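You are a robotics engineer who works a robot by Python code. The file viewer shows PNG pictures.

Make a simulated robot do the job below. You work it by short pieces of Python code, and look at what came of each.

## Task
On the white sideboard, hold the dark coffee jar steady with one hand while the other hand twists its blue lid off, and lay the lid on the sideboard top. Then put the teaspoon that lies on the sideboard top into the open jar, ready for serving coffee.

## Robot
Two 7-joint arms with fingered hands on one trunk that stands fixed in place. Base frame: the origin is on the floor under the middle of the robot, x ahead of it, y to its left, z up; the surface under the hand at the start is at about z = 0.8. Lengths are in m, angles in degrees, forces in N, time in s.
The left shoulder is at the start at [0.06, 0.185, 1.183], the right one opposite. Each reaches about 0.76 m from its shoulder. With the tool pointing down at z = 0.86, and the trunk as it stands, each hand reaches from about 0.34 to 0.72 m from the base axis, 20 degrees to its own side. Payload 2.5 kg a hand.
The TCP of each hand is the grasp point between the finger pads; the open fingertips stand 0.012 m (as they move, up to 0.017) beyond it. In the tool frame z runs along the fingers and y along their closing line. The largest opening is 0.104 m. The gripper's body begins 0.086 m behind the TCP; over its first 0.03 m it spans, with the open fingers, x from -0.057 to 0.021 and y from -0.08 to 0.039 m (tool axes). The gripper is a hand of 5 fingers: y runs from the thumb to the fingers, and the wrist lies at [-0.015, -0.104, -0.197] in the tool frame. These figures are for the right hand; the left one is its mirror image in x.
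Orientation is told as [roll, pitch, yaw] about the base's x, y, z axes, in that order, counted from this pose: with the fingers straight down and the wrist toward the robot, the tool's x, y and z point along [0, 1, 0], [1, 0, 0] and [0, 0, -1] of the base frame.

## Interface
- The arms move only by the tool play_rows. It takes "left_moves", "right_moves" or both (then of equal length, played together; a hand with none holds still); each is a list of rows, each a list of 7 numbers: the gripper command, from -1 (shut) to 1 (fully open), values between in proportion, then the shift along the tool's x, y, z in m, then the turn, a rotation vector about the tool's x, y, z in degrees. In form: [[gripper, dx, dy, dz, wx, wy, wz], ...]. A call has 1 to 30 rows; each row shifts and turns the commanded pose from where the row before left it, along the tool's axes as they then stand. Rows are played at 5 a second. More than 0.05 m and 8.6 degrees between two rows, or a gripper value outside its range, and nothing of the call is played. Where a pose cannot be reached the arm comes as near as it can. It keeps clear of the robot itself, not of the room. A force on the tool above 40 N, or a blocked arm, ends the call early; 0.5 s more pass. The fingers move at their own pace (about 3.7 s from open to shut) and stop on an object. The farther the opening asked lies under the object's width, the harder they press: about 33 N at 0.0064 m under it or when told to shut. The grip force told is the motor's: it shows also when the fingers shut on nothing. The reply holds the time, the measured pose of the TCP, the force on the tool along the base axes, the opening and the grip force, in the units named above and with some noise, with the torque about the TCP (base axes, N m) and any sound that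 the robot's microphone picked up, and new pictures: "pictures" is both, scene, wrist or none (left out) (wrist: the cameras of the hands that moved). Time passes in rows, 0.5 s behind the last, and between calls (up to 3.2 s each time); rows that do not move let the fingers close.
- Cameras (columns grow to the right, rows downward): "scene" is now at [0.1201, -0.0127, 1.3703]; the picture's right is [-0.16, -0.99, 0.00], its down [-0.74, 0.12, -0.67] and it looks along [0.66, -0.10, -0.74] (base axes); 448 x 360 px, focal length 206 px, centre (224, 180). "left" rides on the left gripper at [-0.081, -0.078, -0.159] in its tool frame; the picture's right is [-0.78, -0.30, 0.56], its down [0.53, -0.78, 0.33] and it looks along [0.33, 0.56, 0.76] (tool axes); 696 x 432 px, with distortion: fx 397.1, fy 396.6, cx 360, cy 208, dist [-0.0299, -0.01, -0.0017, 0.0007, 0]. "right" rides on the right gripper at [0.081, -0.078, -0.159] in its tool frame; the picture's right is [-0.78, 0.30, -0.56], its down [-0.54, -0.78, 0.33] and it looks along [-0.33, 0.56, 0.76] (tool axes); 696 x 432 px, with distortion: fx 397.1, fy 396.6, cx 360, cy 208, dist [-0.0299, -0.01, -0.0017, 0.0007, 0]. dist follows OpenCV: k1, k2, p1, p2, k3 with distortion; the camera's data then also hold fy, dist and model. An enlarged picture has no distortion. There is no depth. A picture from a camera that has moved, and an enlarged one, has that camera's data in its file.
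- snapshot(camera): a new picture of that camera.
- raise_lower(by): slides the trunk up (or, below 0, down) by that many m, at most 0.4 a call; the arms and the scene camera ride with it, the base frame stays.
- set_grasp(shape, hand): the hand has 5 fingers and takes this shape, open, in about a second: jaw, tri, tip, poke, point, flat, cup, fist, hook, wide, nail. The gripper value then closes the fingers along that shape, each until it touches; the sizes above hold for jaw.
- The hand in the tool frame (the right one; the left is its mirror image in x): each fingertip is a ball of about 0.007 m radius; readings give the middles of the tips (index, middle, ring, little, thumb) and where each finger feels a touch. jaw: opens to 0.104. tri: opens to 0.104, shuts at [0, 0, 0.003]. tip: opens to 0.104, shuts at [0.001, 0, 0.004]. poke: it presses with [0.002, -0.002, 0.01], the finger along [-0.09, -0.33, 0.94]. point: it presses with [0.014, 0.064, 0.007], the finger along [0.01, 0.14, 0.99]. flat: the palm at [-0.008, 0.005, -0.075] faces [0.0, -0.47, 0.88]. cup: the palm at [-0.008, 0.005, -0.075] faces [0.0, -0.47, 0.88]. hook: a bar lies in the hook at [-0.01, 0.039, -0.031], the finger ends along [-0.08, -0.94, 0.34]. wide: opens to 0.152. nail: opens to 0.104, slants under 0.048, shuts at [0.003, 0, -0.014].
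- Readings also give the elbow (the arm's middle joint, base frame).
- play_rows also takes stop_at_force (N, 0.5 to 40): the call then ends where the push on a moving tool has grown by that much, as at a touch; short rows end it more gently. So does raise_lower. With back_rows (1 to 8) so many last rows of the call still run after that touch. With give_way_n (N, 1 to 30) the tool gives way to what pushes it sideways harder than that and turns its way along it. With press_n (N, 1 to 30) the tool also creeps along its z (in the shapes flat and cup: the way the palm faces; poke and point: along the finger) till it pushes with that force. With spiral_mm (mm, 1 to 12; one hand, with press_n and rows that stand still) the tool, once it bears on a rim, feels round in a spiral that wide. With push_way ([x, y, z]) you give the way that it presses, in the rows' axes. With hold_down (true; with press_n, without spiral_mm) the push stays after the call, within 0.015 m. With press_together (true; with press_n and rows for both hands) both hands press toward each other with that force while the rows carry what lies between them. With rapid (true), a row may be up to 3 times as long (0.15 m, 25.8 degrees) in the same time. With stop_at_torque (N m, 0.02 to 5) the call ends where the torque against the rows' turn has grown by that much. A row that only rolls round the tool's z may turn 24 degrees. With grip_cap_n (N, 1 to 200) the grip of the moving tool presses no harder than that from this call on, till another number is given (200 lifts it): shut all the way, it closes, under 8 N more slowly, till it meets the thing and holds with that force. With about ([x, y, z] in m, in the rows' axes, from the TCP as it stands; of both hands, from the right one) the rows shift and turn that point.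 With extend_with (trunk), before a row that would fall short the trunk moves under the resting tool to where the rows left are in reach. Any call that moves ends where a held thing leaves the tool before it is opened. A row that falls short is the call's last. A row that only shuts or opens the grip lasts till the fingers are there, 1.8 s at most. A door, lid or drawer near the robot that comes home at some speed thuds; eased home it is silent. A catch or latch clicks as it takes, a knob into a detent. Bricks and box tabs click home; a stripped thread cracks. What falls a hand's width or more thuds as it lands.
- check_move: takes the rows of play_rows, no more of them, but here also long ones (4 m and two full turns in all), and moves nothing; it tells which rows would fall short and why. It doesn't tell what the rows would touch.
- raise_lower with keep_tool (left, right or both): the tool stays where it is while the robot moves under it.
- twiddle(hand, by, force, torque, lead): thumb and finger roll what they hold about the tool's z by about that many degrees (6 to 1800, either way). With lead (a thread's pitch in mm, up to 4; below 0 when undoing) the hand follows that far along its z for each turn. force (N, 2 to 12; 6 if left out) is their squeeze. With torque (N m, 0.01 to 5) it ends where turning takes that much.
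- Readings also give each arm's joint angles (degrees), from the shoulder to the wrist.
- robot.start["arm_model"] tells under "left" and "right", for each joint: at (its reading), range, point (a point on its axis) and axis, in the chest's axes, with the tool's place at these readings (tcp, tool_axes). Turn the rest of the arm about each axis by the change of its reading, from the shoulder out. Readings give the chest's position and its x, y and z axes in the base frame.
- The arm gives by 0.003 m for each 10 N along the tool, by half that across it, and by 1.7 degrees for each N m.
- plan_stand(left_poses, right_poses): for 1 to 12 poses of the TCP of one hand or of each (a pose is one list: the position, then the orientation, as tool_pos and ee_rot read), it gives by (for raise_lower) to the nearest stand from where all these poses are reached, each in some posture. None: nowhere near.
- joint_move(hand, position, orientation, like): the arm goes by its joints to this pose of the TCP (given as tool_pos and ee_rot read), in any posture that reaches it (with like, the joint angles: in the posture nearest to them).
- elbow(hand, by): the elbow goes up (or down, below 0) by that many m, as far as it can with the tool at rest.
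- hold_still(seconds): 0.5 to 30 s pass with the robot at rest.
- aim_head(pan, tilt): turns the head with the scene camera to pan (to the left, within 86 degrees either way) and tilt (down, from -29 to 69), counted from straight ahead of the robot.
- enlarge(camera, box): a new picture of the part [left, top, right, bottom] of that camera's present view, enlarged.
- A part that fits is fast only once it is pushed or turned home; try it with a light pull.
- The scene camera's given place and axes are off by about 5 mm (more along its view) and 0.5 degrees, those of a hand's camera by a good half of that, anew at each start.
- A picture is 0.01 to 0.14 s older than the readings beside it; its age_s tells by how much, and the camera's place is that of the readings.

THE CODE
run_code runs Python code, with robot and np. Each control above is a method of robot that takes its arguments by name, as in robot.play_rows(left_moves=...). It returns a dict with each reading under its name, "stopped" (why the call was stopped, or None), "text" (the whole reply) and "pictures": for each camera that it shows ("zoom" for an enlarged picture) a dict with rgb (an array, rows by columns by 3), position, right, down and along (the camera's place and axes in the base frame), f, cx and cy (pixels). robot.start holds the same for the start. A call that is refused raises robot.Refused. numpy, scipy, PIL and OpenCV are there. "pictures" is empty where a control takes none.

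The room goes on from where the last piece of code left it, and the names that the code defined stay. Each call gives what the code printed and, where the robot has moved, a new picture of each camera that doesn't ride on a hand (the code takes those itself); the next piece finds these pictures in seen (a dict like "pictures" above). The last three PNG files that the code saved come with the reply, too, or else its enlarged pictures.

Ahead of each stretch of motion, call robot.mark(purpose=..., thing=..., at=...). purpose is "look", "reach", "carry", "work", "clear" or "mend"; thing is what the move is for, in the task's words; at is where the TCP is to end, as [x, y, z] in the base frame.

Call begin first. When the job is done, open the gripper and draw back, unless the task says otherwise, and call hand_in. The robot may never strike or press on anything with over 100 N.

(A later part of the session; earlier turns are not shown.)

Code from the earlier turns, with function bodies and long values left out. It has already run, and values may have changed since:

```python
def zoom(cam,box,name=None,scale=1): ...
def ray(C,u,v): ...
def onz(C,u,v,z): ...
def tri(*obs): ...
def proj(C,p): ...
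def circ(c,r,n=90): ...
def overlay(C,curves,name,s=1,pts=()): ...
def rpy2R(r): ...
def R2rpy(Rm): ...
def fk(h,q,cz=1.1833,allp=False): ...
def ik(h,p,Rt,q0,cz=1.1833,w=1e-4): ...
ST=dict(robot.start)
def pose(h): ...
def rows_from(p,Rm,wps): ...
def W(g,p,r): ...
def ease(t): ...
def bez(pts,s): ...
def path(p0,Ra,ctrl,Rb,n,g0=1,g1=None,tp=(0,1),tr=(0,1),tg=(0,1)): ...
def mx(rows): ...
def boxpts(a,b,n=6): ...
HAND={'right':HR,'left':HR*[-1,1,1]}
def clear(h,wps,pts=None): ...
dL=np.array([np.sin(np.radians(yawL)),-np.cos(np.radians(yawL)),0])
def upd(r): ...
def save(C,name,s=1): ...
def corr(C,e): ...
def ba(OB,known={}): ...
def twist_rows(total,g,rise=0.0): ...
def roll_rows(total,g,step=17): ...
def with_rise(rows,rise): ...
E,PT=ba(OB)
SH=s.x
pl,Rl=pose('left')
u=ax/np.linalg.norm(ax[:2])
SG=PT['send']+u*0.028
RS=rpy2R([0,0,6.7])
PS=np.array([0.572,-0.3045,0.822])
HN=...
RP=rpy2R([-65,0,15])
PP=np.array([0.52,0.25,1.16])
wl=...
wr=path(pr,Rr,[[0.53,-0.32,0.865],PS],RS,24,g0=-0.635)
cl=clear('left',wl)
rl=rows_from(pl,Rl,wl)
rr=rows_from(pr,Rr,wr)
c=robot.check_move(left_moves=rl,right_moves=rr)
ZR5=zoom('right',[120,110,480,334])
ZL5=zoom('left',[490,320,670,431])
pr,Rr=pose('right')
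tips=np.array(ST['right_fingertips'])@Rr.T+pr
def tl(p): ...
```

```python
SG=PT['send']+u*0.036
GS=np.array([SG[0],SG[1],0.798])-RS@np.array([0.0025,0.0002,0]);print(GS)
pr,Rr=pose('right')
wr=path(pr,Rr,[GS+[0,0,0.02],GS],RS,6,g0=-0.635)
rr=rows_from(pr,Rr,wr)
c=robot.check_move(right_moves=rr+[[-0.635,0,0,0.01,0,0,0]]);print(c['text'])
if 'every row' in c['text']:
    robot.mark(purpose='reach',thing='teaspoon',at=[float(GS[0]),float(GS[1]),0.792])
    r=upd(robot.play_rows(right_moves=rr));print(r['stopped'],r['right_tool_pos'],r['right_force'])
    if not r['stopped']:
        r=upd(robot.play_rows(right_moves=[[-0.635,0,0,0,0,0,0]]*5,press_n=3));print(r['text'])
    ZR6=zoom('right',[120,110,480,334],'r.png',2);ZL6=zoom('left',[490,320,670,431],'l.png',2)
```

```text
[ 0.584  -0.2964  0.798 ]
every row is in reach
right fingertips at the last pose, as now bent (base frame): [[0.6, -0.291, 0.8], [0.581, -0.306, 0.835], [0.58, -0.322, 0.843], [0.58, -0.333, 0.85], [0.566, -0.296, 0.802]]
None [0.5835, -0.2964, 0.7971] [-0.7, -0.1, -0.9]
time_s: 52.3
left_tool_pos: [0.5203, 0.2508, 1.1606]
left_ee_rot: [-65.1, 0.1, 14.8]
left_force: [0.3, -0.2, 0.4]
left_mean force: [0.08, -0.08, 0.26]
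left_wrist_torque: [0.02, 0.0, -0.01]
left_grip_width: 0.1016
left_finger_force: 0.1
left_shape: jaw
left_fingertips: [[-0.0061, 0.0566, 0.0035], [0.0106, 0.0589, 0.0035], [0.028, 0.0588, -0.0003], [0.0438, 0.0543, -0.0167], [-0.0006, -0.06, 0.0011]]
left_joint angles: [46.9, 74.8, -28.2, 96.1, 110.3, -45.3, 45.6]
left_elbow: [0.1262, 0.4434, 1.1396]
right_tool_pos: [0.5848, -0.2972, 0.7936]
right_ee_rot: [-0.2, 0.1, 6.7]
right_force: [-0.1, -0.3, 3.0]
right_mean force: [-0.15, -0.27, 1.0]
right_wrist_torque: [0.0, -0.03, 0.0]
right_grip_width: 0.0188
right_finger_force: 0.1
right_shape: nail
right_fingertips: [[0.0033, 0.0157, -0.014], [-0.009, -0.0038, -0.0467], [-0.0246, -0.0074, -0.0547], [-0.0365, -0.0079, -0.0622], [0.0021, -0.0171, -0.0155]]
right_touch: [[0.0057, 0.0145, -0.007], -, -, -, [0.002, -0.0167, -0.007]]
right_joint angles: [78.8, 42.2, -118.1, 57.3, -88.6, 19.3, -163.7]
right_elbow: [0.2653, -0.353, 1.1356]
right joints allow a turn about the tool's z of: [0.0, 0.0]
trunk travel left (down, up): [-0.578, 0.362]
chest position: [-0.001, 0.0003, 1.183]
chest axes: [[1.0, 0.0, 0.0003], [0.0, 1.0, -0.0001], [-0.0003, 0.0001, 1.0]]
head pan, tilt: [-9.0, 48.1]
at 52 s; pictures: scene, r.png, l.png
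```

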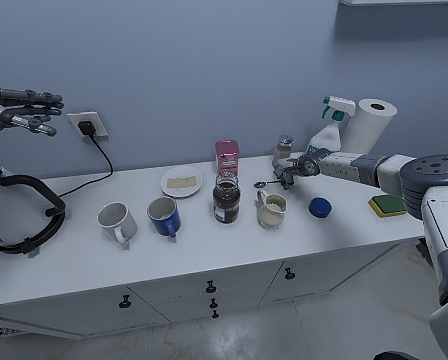

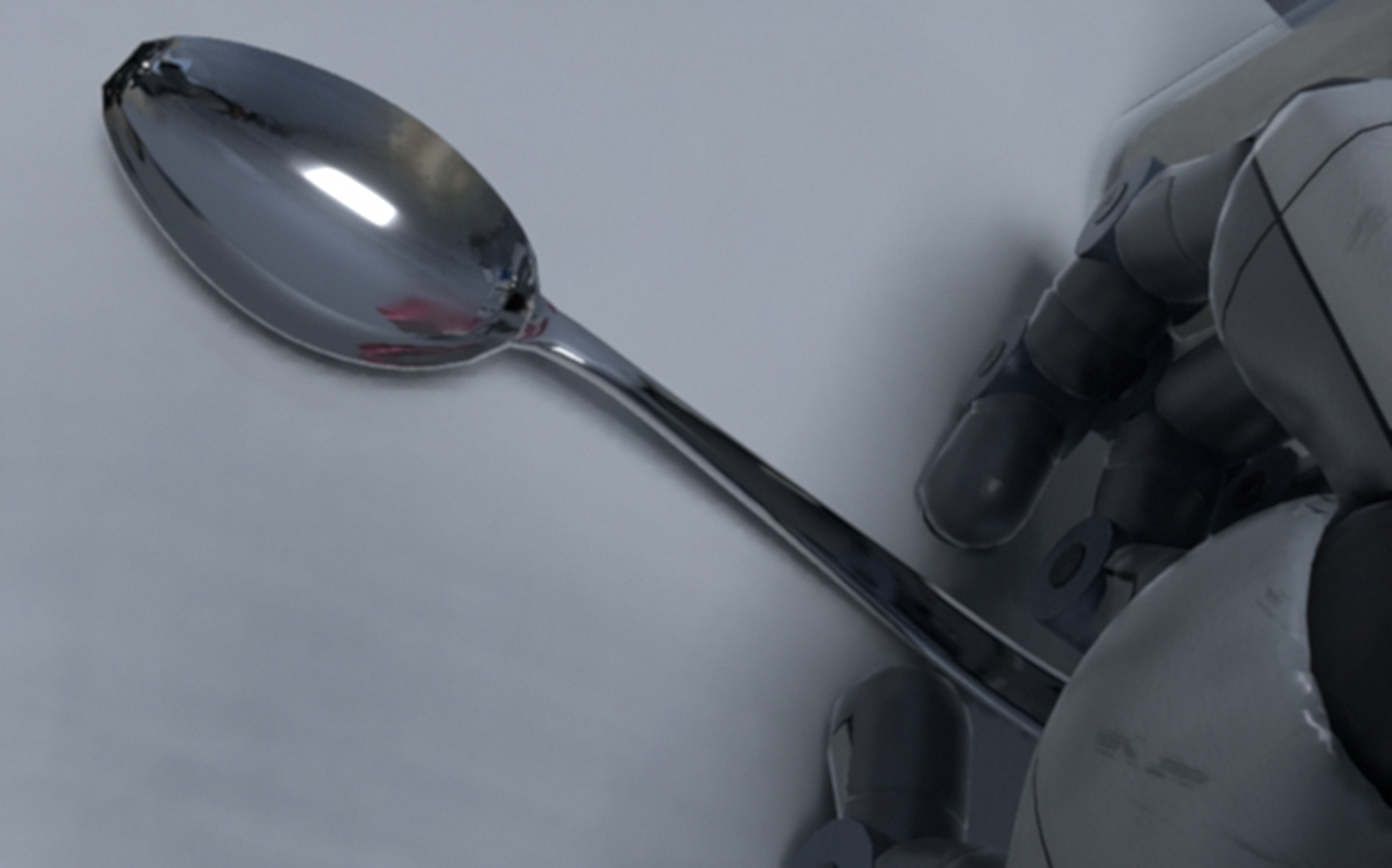

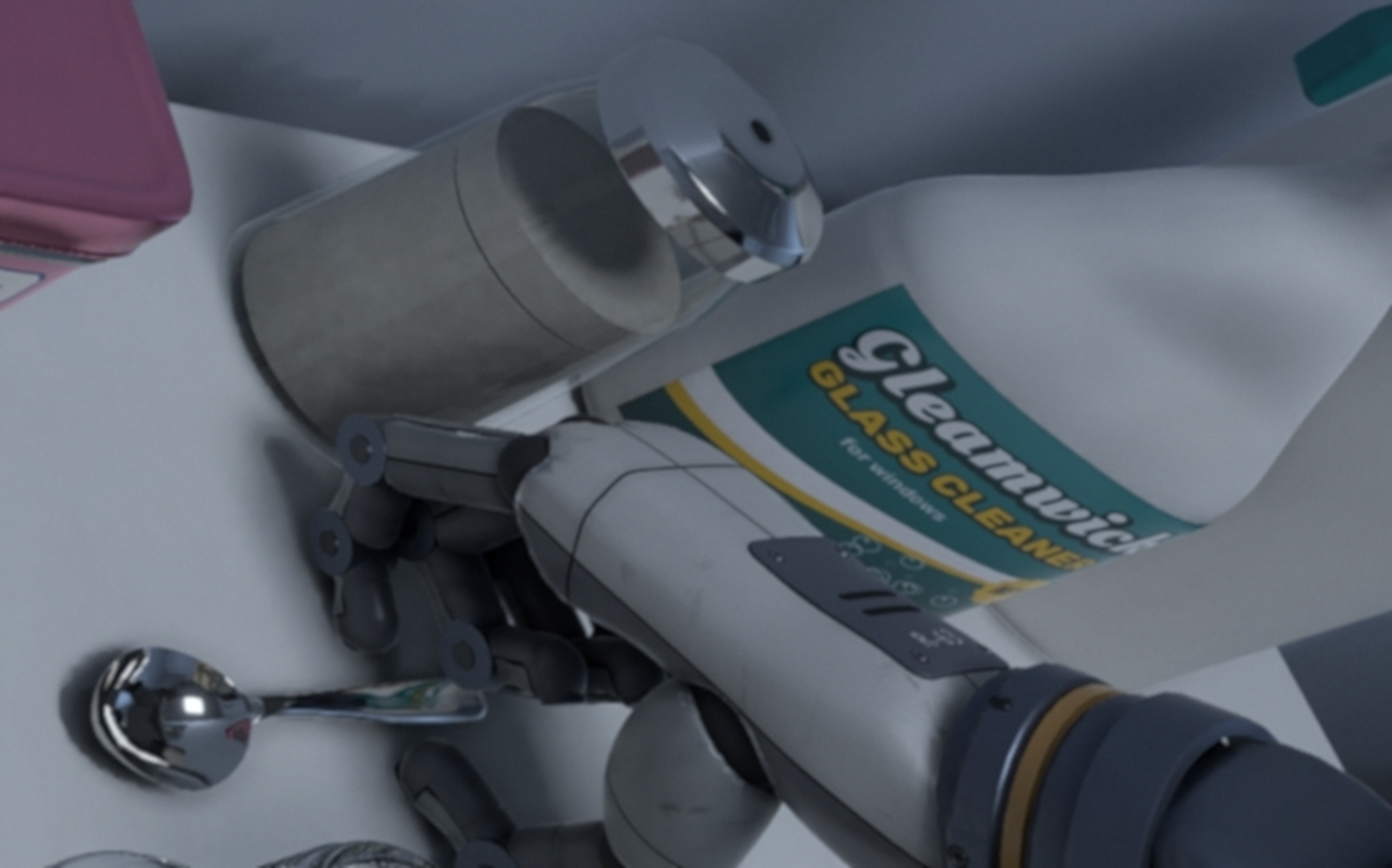

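```python
r=upd(robot.play_rows(right_moves=[[-1,0,0,0,0,0,0]]*4,press_n=3,grip_cap_n=6))
def brief(r,h='right'):
    print('\n'.join(l for l in r['text'].split('\n') if not l.startswith('left' if h=='right' else 'right') and not l.startswith(('chest a','head','trunk t'))))
brief(r)
ZR7=zoom('right',[120,110,480,334],'r.png',2);ZL7=zoom('left',[490,350,620,431],'l.png',2)
```

```text
time_s: 54.6
right_tool_pos: [0.5844, -0.297, 0.7932]
right_ee_rot: [-0.2, 0.2, 6.7]
right_force: [0.1, 0.5, 3.8]
right_mean force: [0.09, -0.02, 2.84]
right_wrist_torque: [0.01, 0.06, 0.0]
right_grip_width: 0.0044
right_finger_force: 4.9
right_shape: nail
right_fingertips: [[0.0036, 0.0065, -0.0149], [-0.0079, -0.0033, -0.0554], [-0.0245, -0.0065, -0.0625], [-0.0378, -0.0073, -0.0678], [0.0021, -0.0124, -0.0164]]
right_touch: [[0.0052, 0.0015, -0.0117], -, -, -, [0.0027, -0.0067, -0.0116]]
right_joint angles: [78.8, 42.2, -118.2, 57.3, -88.6, 19.4, -163.7]
right_elbow: [0.2653, -0.353, 1.1356]
right joints allow a turn about the tool's z of: [0.0, 0.0]
chest position: [-0.0009, 0.0003, 1.1829]
at 55 s; pictures: scene, r.png, l.png
```

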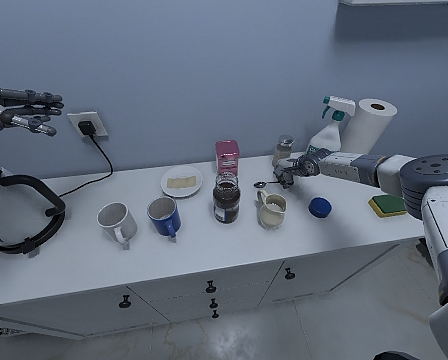

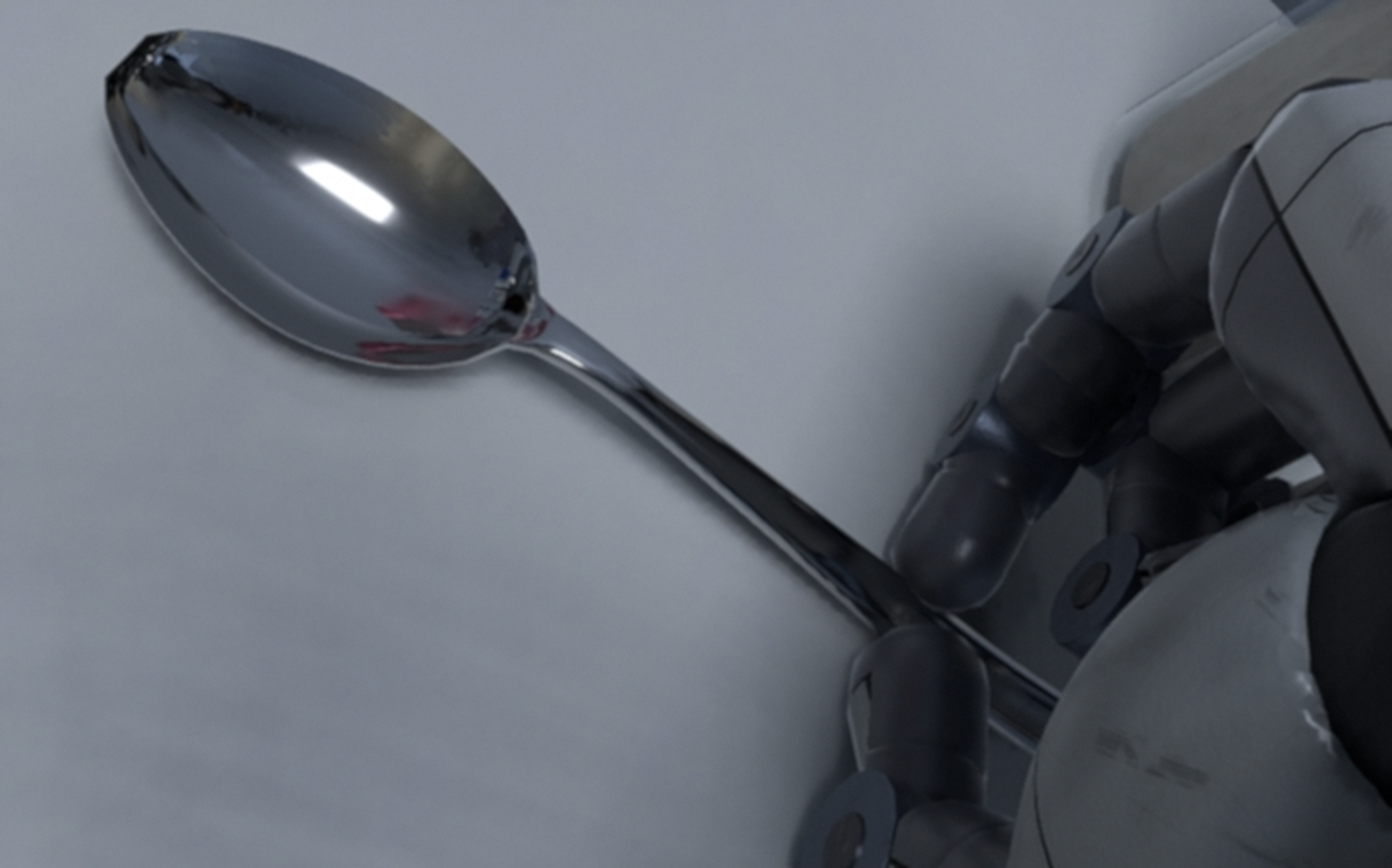

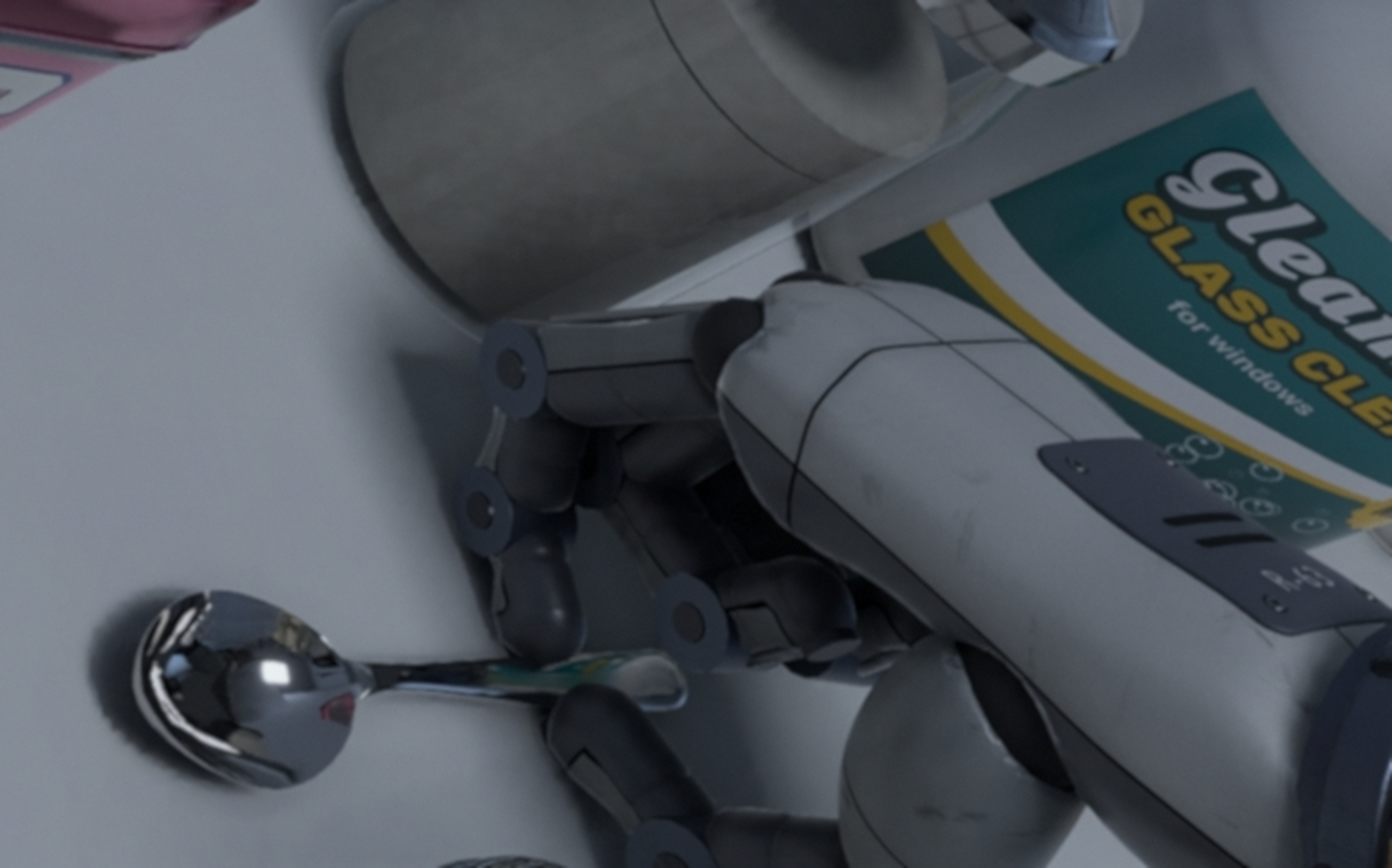

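```python
robot.mark(purpose='carry',thing='teaspoon',at=[0.583,-0.297,0.822])
r=upd(robot.play_rows(right_moves=[[-1,0,0,-d,0,0,0] for d in(0.005,0.008,0.008,0.008)]))
brief(r)
ZR8=zoom('right',[120,110,480,334],'r.png',2);ZL8=zoom('left',[490,350,620,431],'l.png',2)
```

```text
time_s: 55.9
right_tool_pos: [0.5835, -0.2971, 0.8193]
right_ee_rot: [-0.2, 0.3, 6.7]
right_force: [0.5, 0.2, -0.3]
right_wrist_torque: [0.01, -0.01, 0.03]
right_grip_width: 0.0012
right_finger_force: 6.3
right_shape: nail
right_fingertips: [[0.0048, 0.0038, -0.0145], [-0.0079, -0.0033, -0.0554], [-0.0247, -0.0047, -0.0631], [-0.0378, -0.0073, -0.0678], [0.003, -0.0123, -0.0149]]
right_touch: [[0.0029, -0.0008, -0.0113], -, -, -, [0.0047, -0.0071, -0.0081]]
right_joint angles: [83.5, 44.8, -119.0, 62.5, -91.5, 22.3, -160.3]
right_elbow: [0.2623, -0.3622, 1.1483]
right joints allow a turn about the tool's z of: [0.0, 0.0]
chest position: [-0.0006, 0.0002, 1.1829]
at 56 s; pictures: scene, r.png, l.png
```

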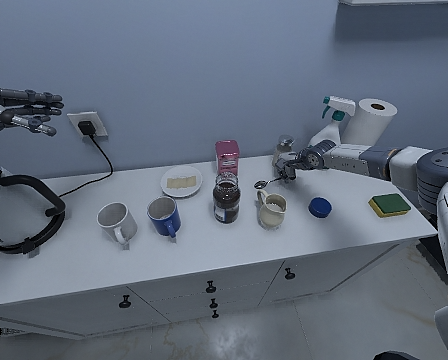

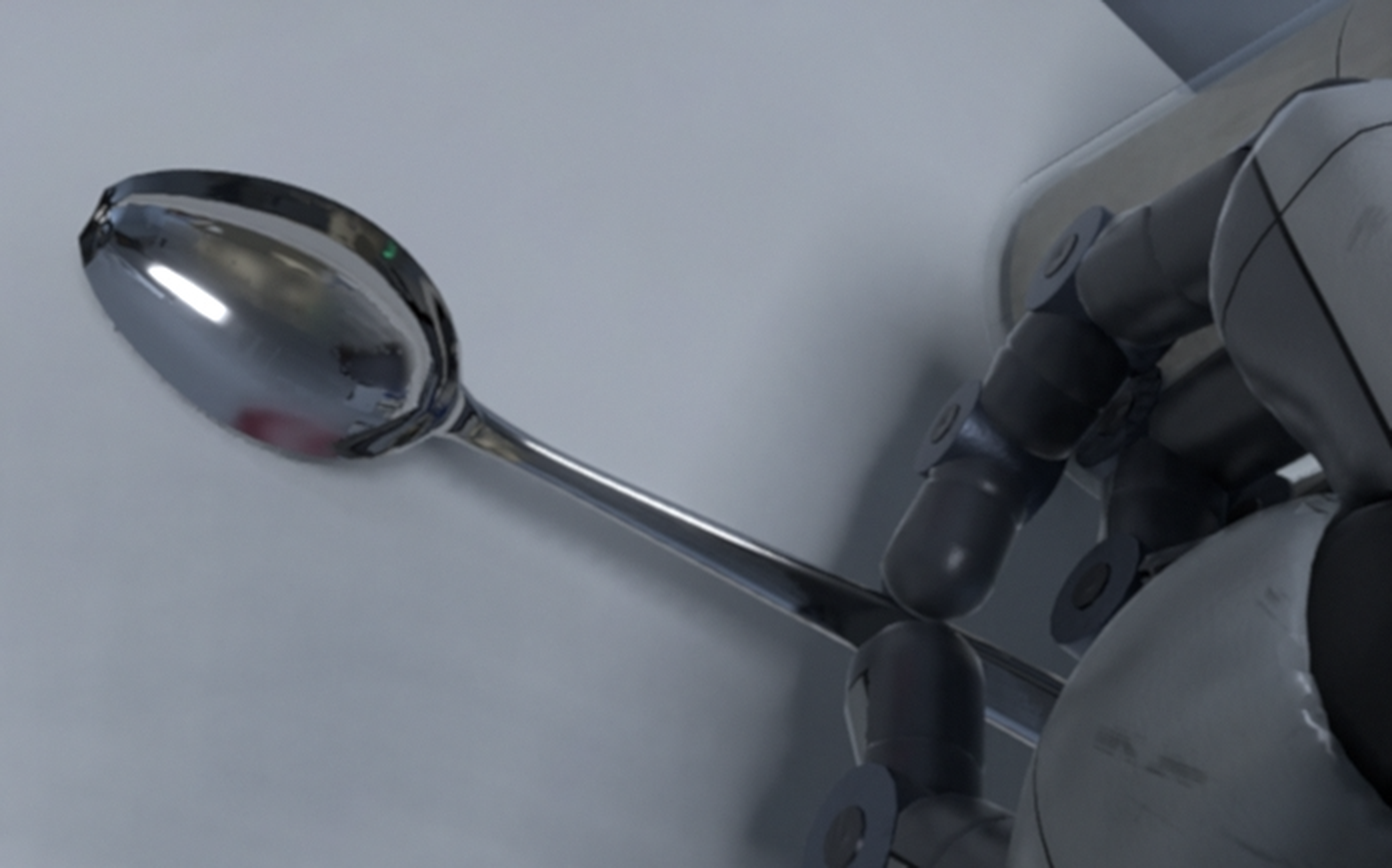

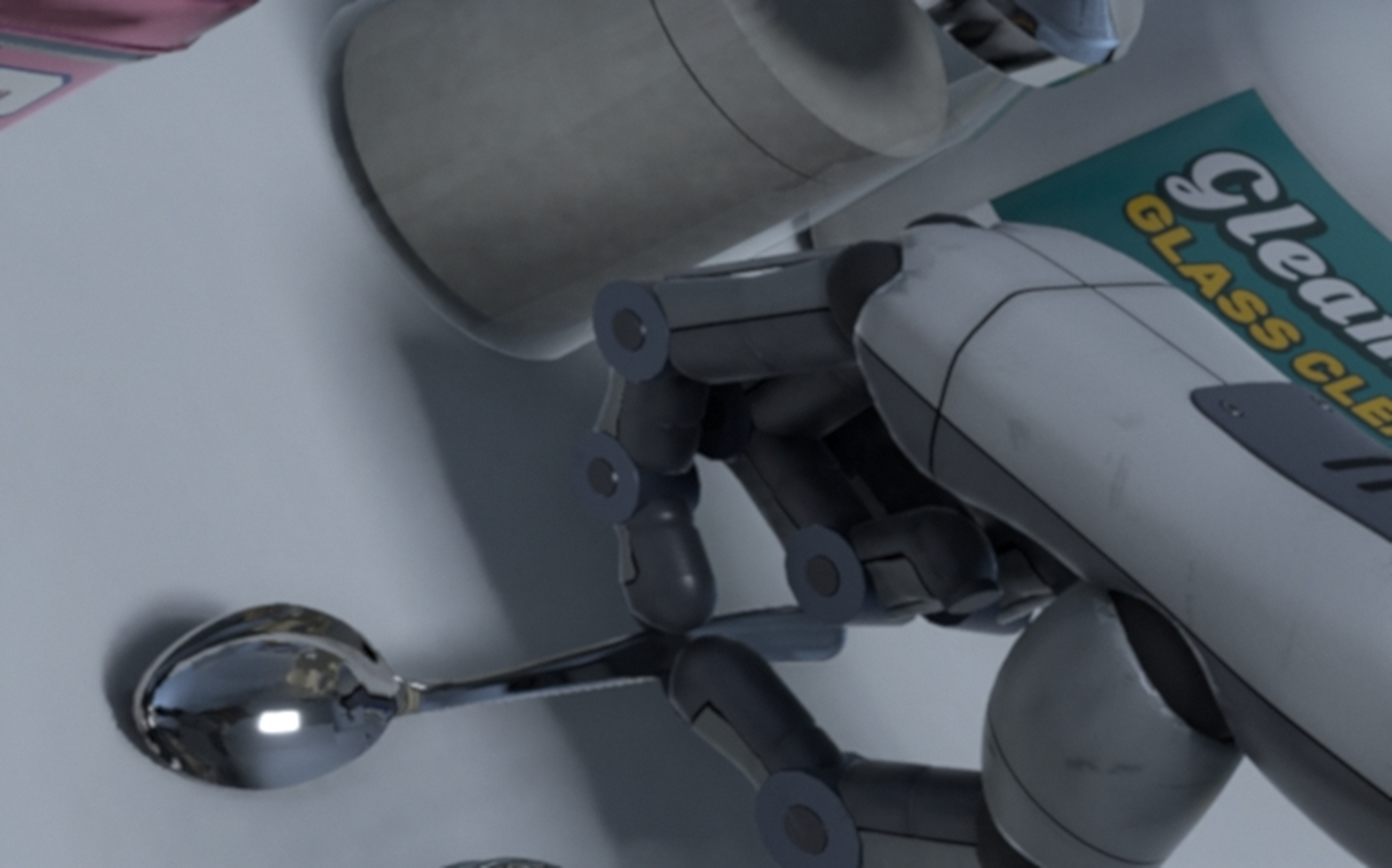

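```python
rows=[[-1,dx,-0.0005,-dz,0,0,0] for dx,dz in((0.001,0.005),(0.002,0.008),(0.003,0.008),(0.003,0.008),(0.004,0.008),(0.004,0.008),(0.004,0.008),(0.004,0.008),(0.003,0.005))]
robot.mark(purpose='carry',thing='teaspoon',at=[0.576,-0.27,0.885])
r=upd(robot.play_rows(right_moves=rows))
brief(r)
ZR9=zoom('right',[100,130,480,366],'r.png',2);ZL9=zoom('left',[480,320,660,431],'l.png',2);Zs9=zoom('scene',[240,140,310,196],'s.png',2)
```

```text
time_s: 58.4
right_tool_pos: [0.5762, -0.2699, 0.8852]
right_ee_rot: [-0.2, 0.2, 6.7]
right_force: [-0.1, -0.1, -0.1]
right_wrist_torque: [0.04, 0.0, 0.02]
right_grip_width: 0.0
right_finger_force: 5.7
right_shape: nail
right_fingertips: [[0.0049, 0.0014, -0.015], [-0.0084, -0.0033, -0.0575], [-0.0255, -0.0042, -0.0652], [-0.0364, -0.0053, -0.0709], [0.0017, -0.0079, -0.0156]]
right_joint angles: [94.7, 48.9, -120.0, 76.6, -101.2, 31.5, -147.3]
right_elbow: [0.2505, -0.3747, 1.1875]
right joints allow a turn about the tool's z of: [100.0, 0.0]
chest position: [-0.0007, 0.0002, 1.1829]
stopped in row 9 (right hand): the held thing left the tool; the commanded pose is now the measured one
at 58 s; pictures: scene, r.png, l.png, s.png
```

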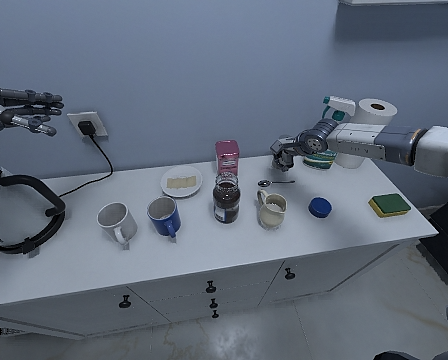

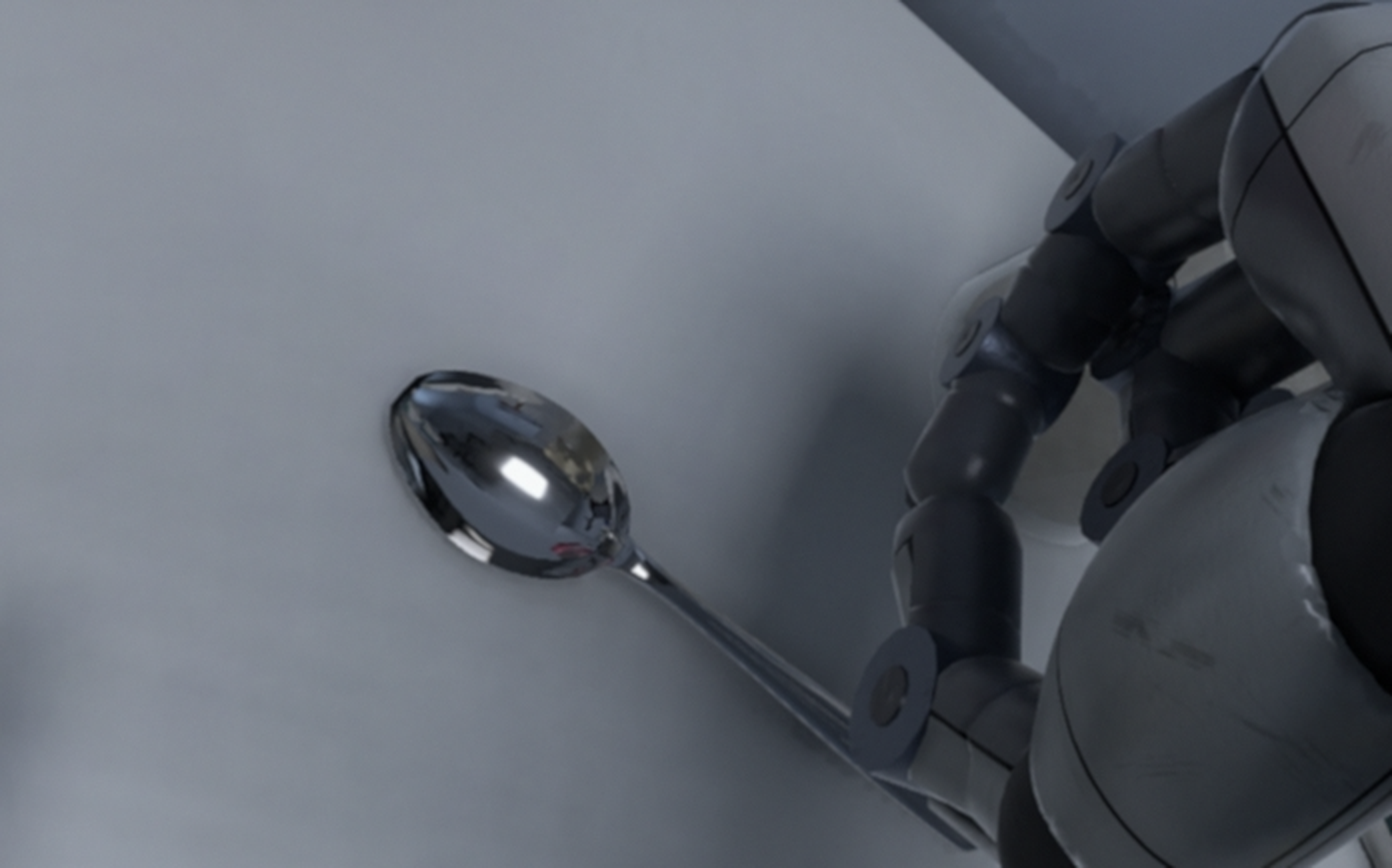

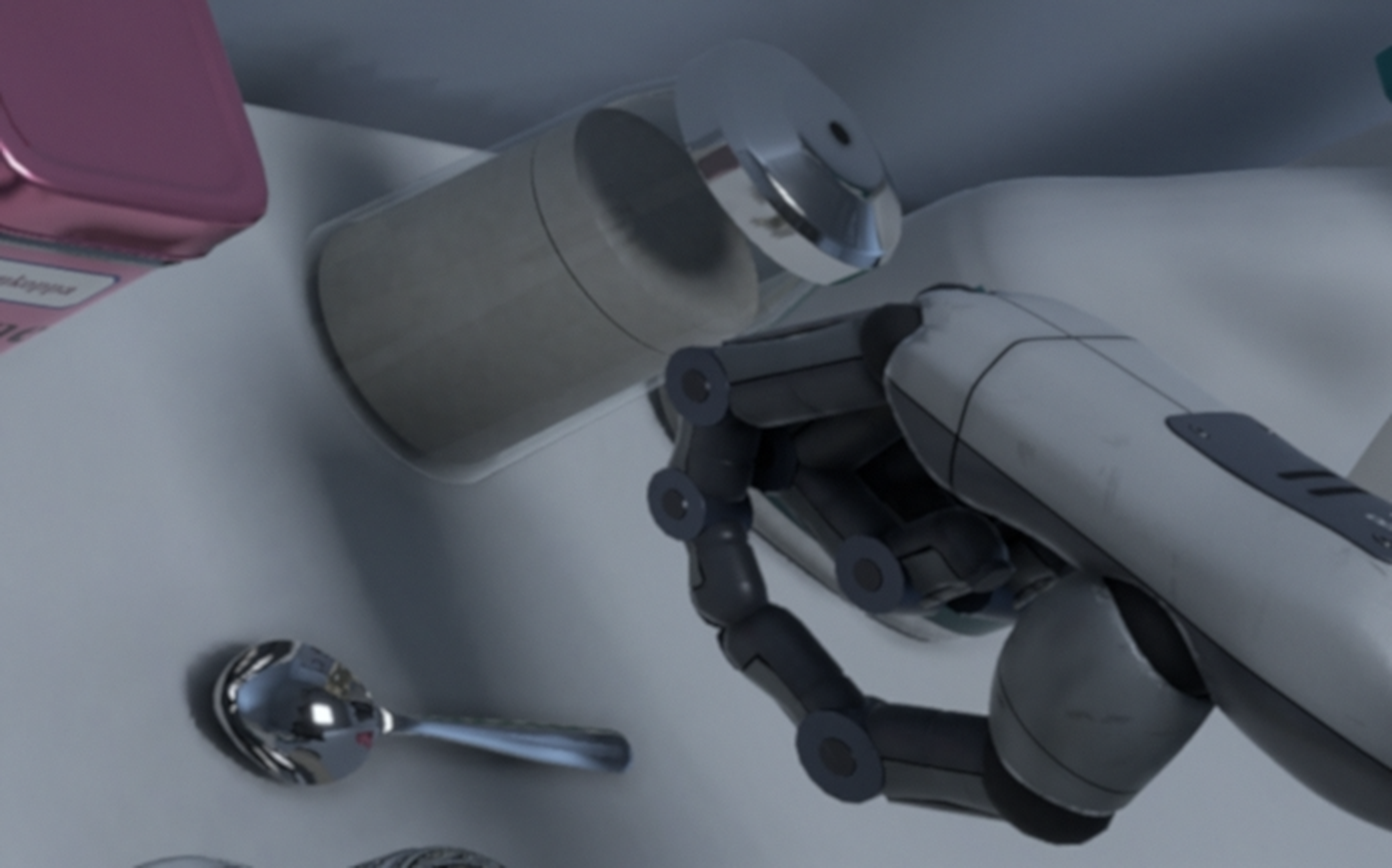

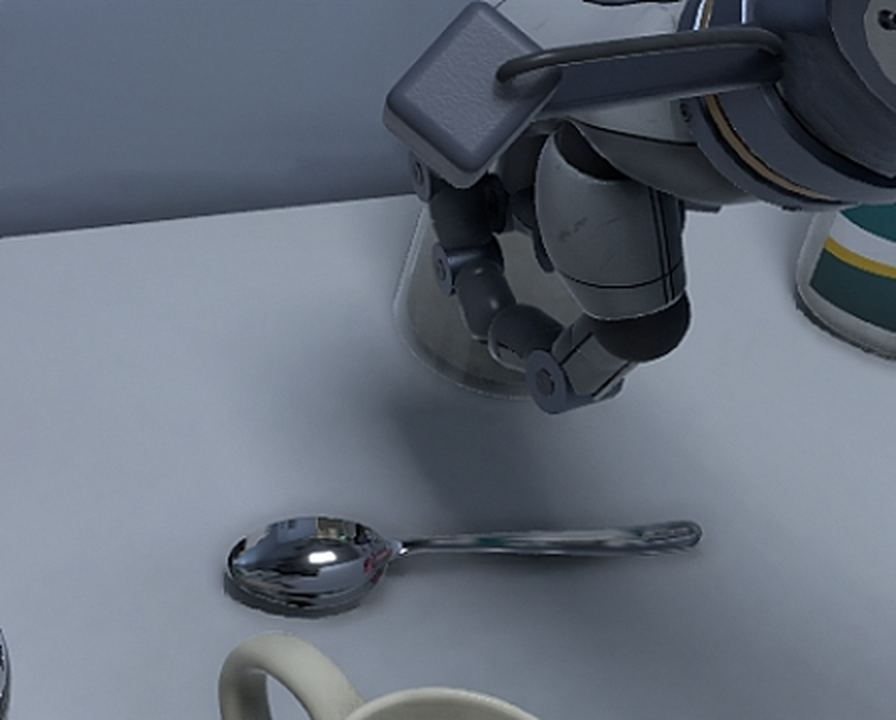

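```python
ZR9=zoom('right',[170,200,430,380],'r.png',2);ZL9=zoom('left',[490,375,580,431],'l.png',2);Zs9=zoom('scene',[250,165,300,205],'s.png',2)
print(ZR9['rgb'].shape,ZL9['rgb'].shape)
```

```text
(434, 696, 3) (434, 696, 3)
at 58 s; pictures: r.png, l.png, s.png
```

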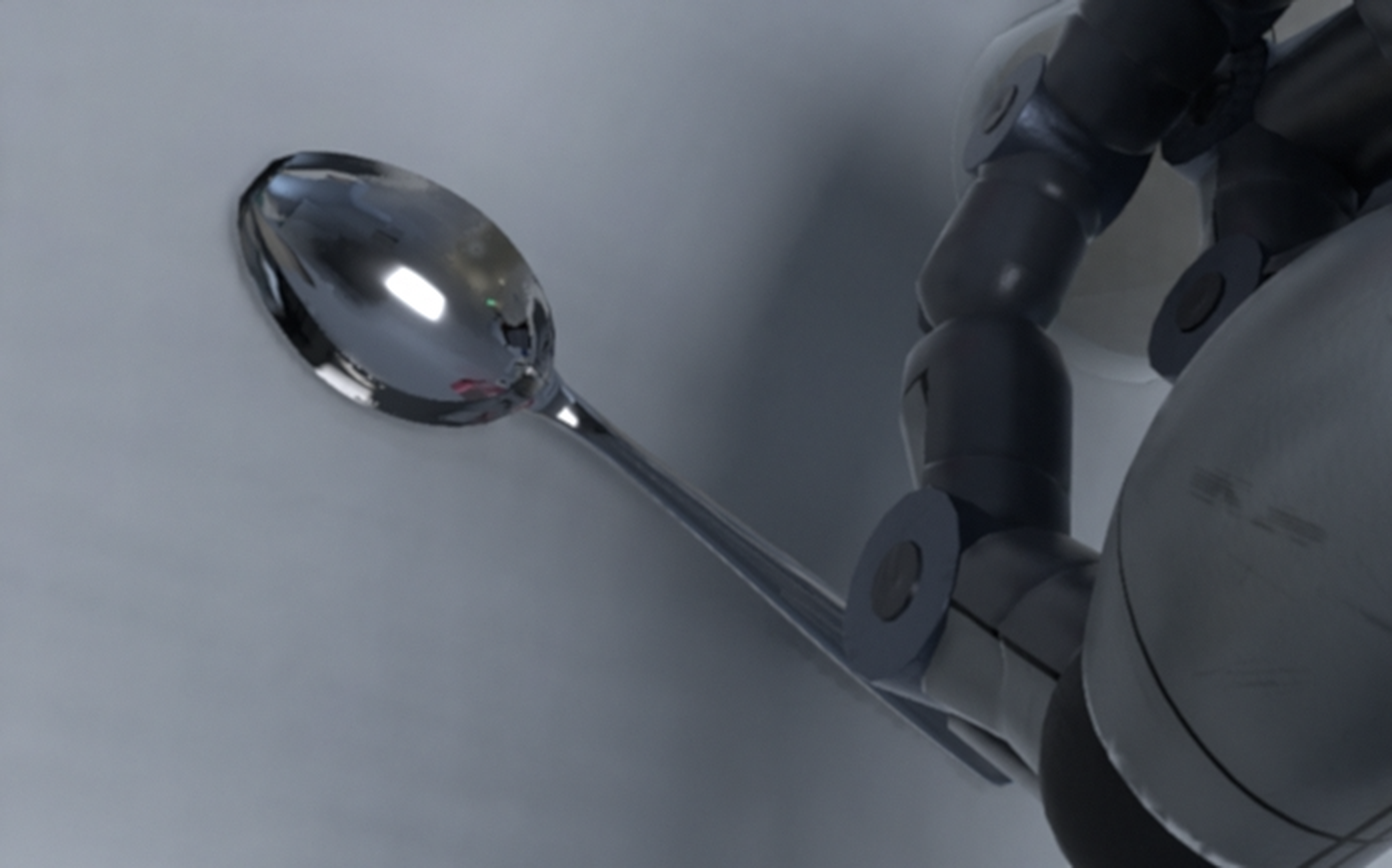

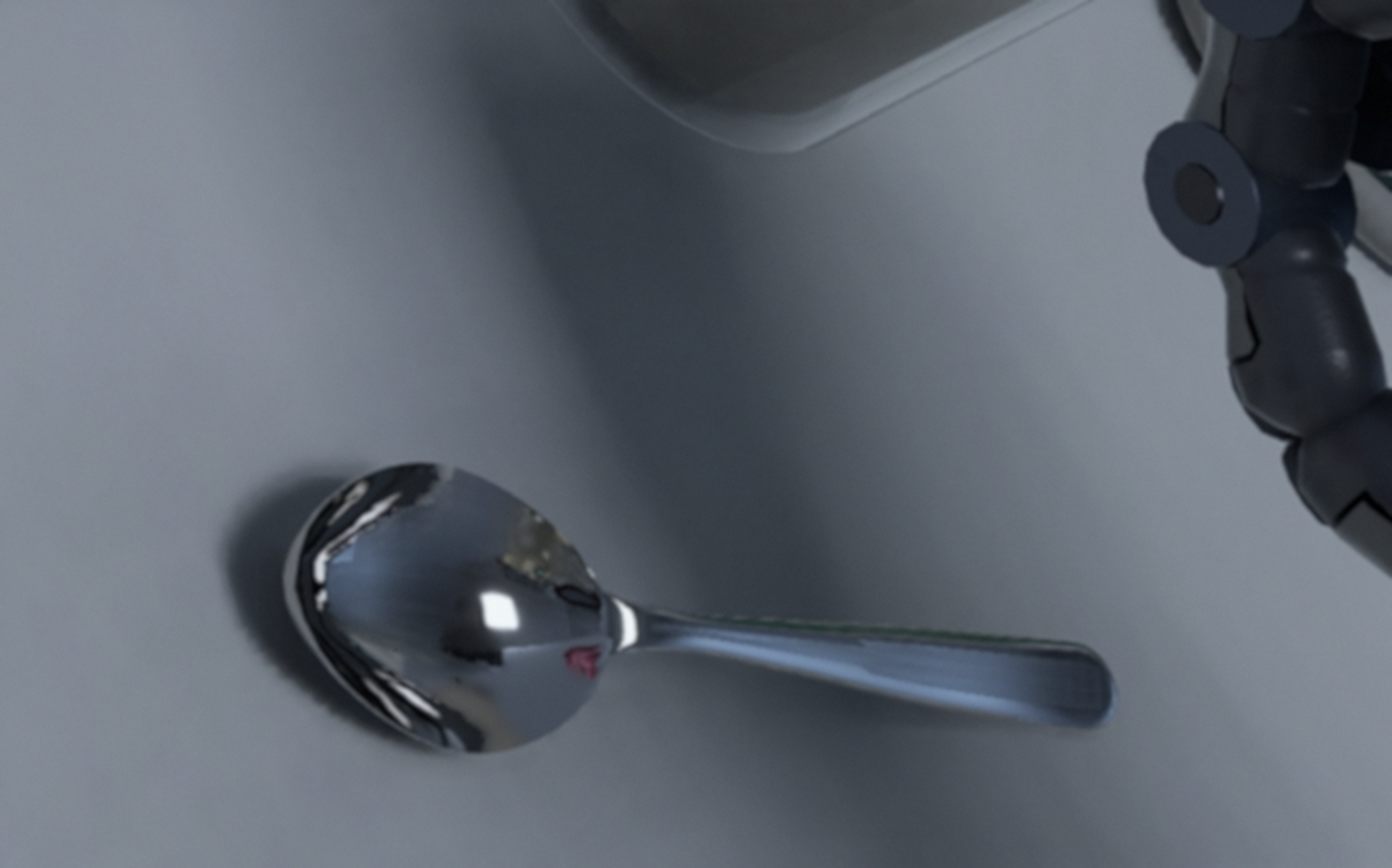

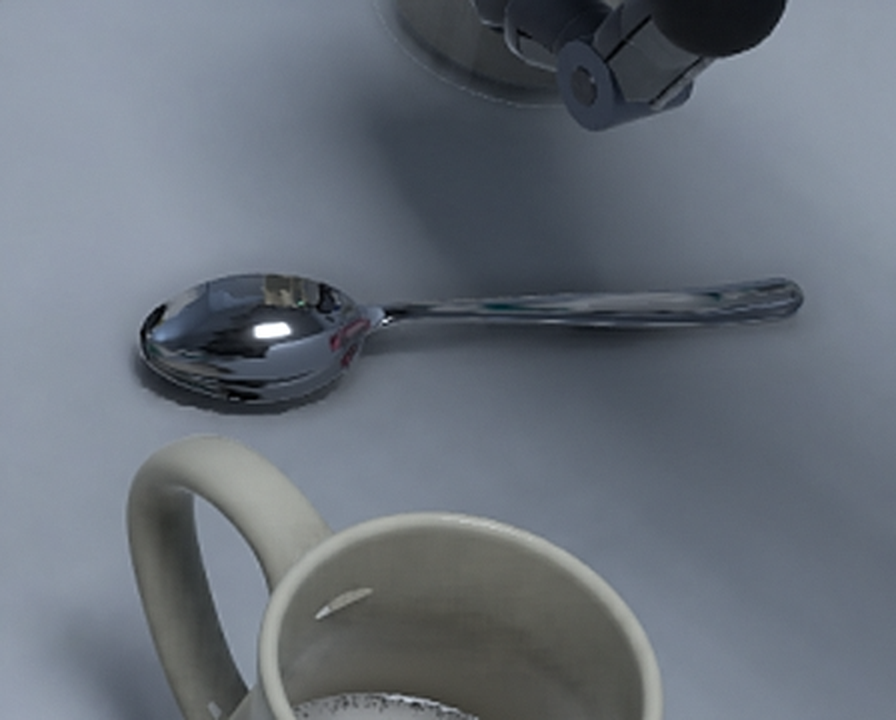

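```python
robot.mark(purpose='mend',thing='teaspoon',at=[0.572,-0.285,0.812])
pr,Rr=pose('right')
wr=path(pr,Rr,[[0.552,-0.283,0.85]],rpy2R([0,0,-1]),6,g0=-0.5)
r=upd(robot.play_rows(right_moves=rows_from(pr,Rr,wr),grip_cap_n=12))
r=upd(robot.set_grasp(shape='tri',hand='right'));brief(r)
ZR9=zoom('right',[150,130,480,336],'r.png',2);ZL9=zoom('left',[480,320,660,431],'l.png',2);Zs9=zoom('scene',[245,155,315,211],'s.png',2)
```

```text
time_s: 60.9
right_tool_pos: [0.5516, -0.2805, 0.8496]
right_ee_rot: [-0.1, 0.1, -0.6]
right_force: [0.0, -0.5, -0.8]
right_wrist_torque: [0.04, -0.02, 0.01]
right_grip_width: 0.0956
right_finger_force: 0.0
right_shape: tri
right_fingertips: [[0.0079, 0.0556, 0.0039], [-0.0084, 0.0536, 0.0037], [-0.0251, -0.0076, -0.055], [-0.0361, -0.008, -0.0624], [0.0016, -0.058, 0.0026]]
right_joint angles: [90.8, 51.8, -121.0, 82.2, -119.6, 31.7, -125.1]
right_elbow: [0.241, -0.3844, 1.174]
chest position: [-0.0007, 0.0002, 1.1829]
at 61 s; pictures: scene, r.png, l.png, s.png
```

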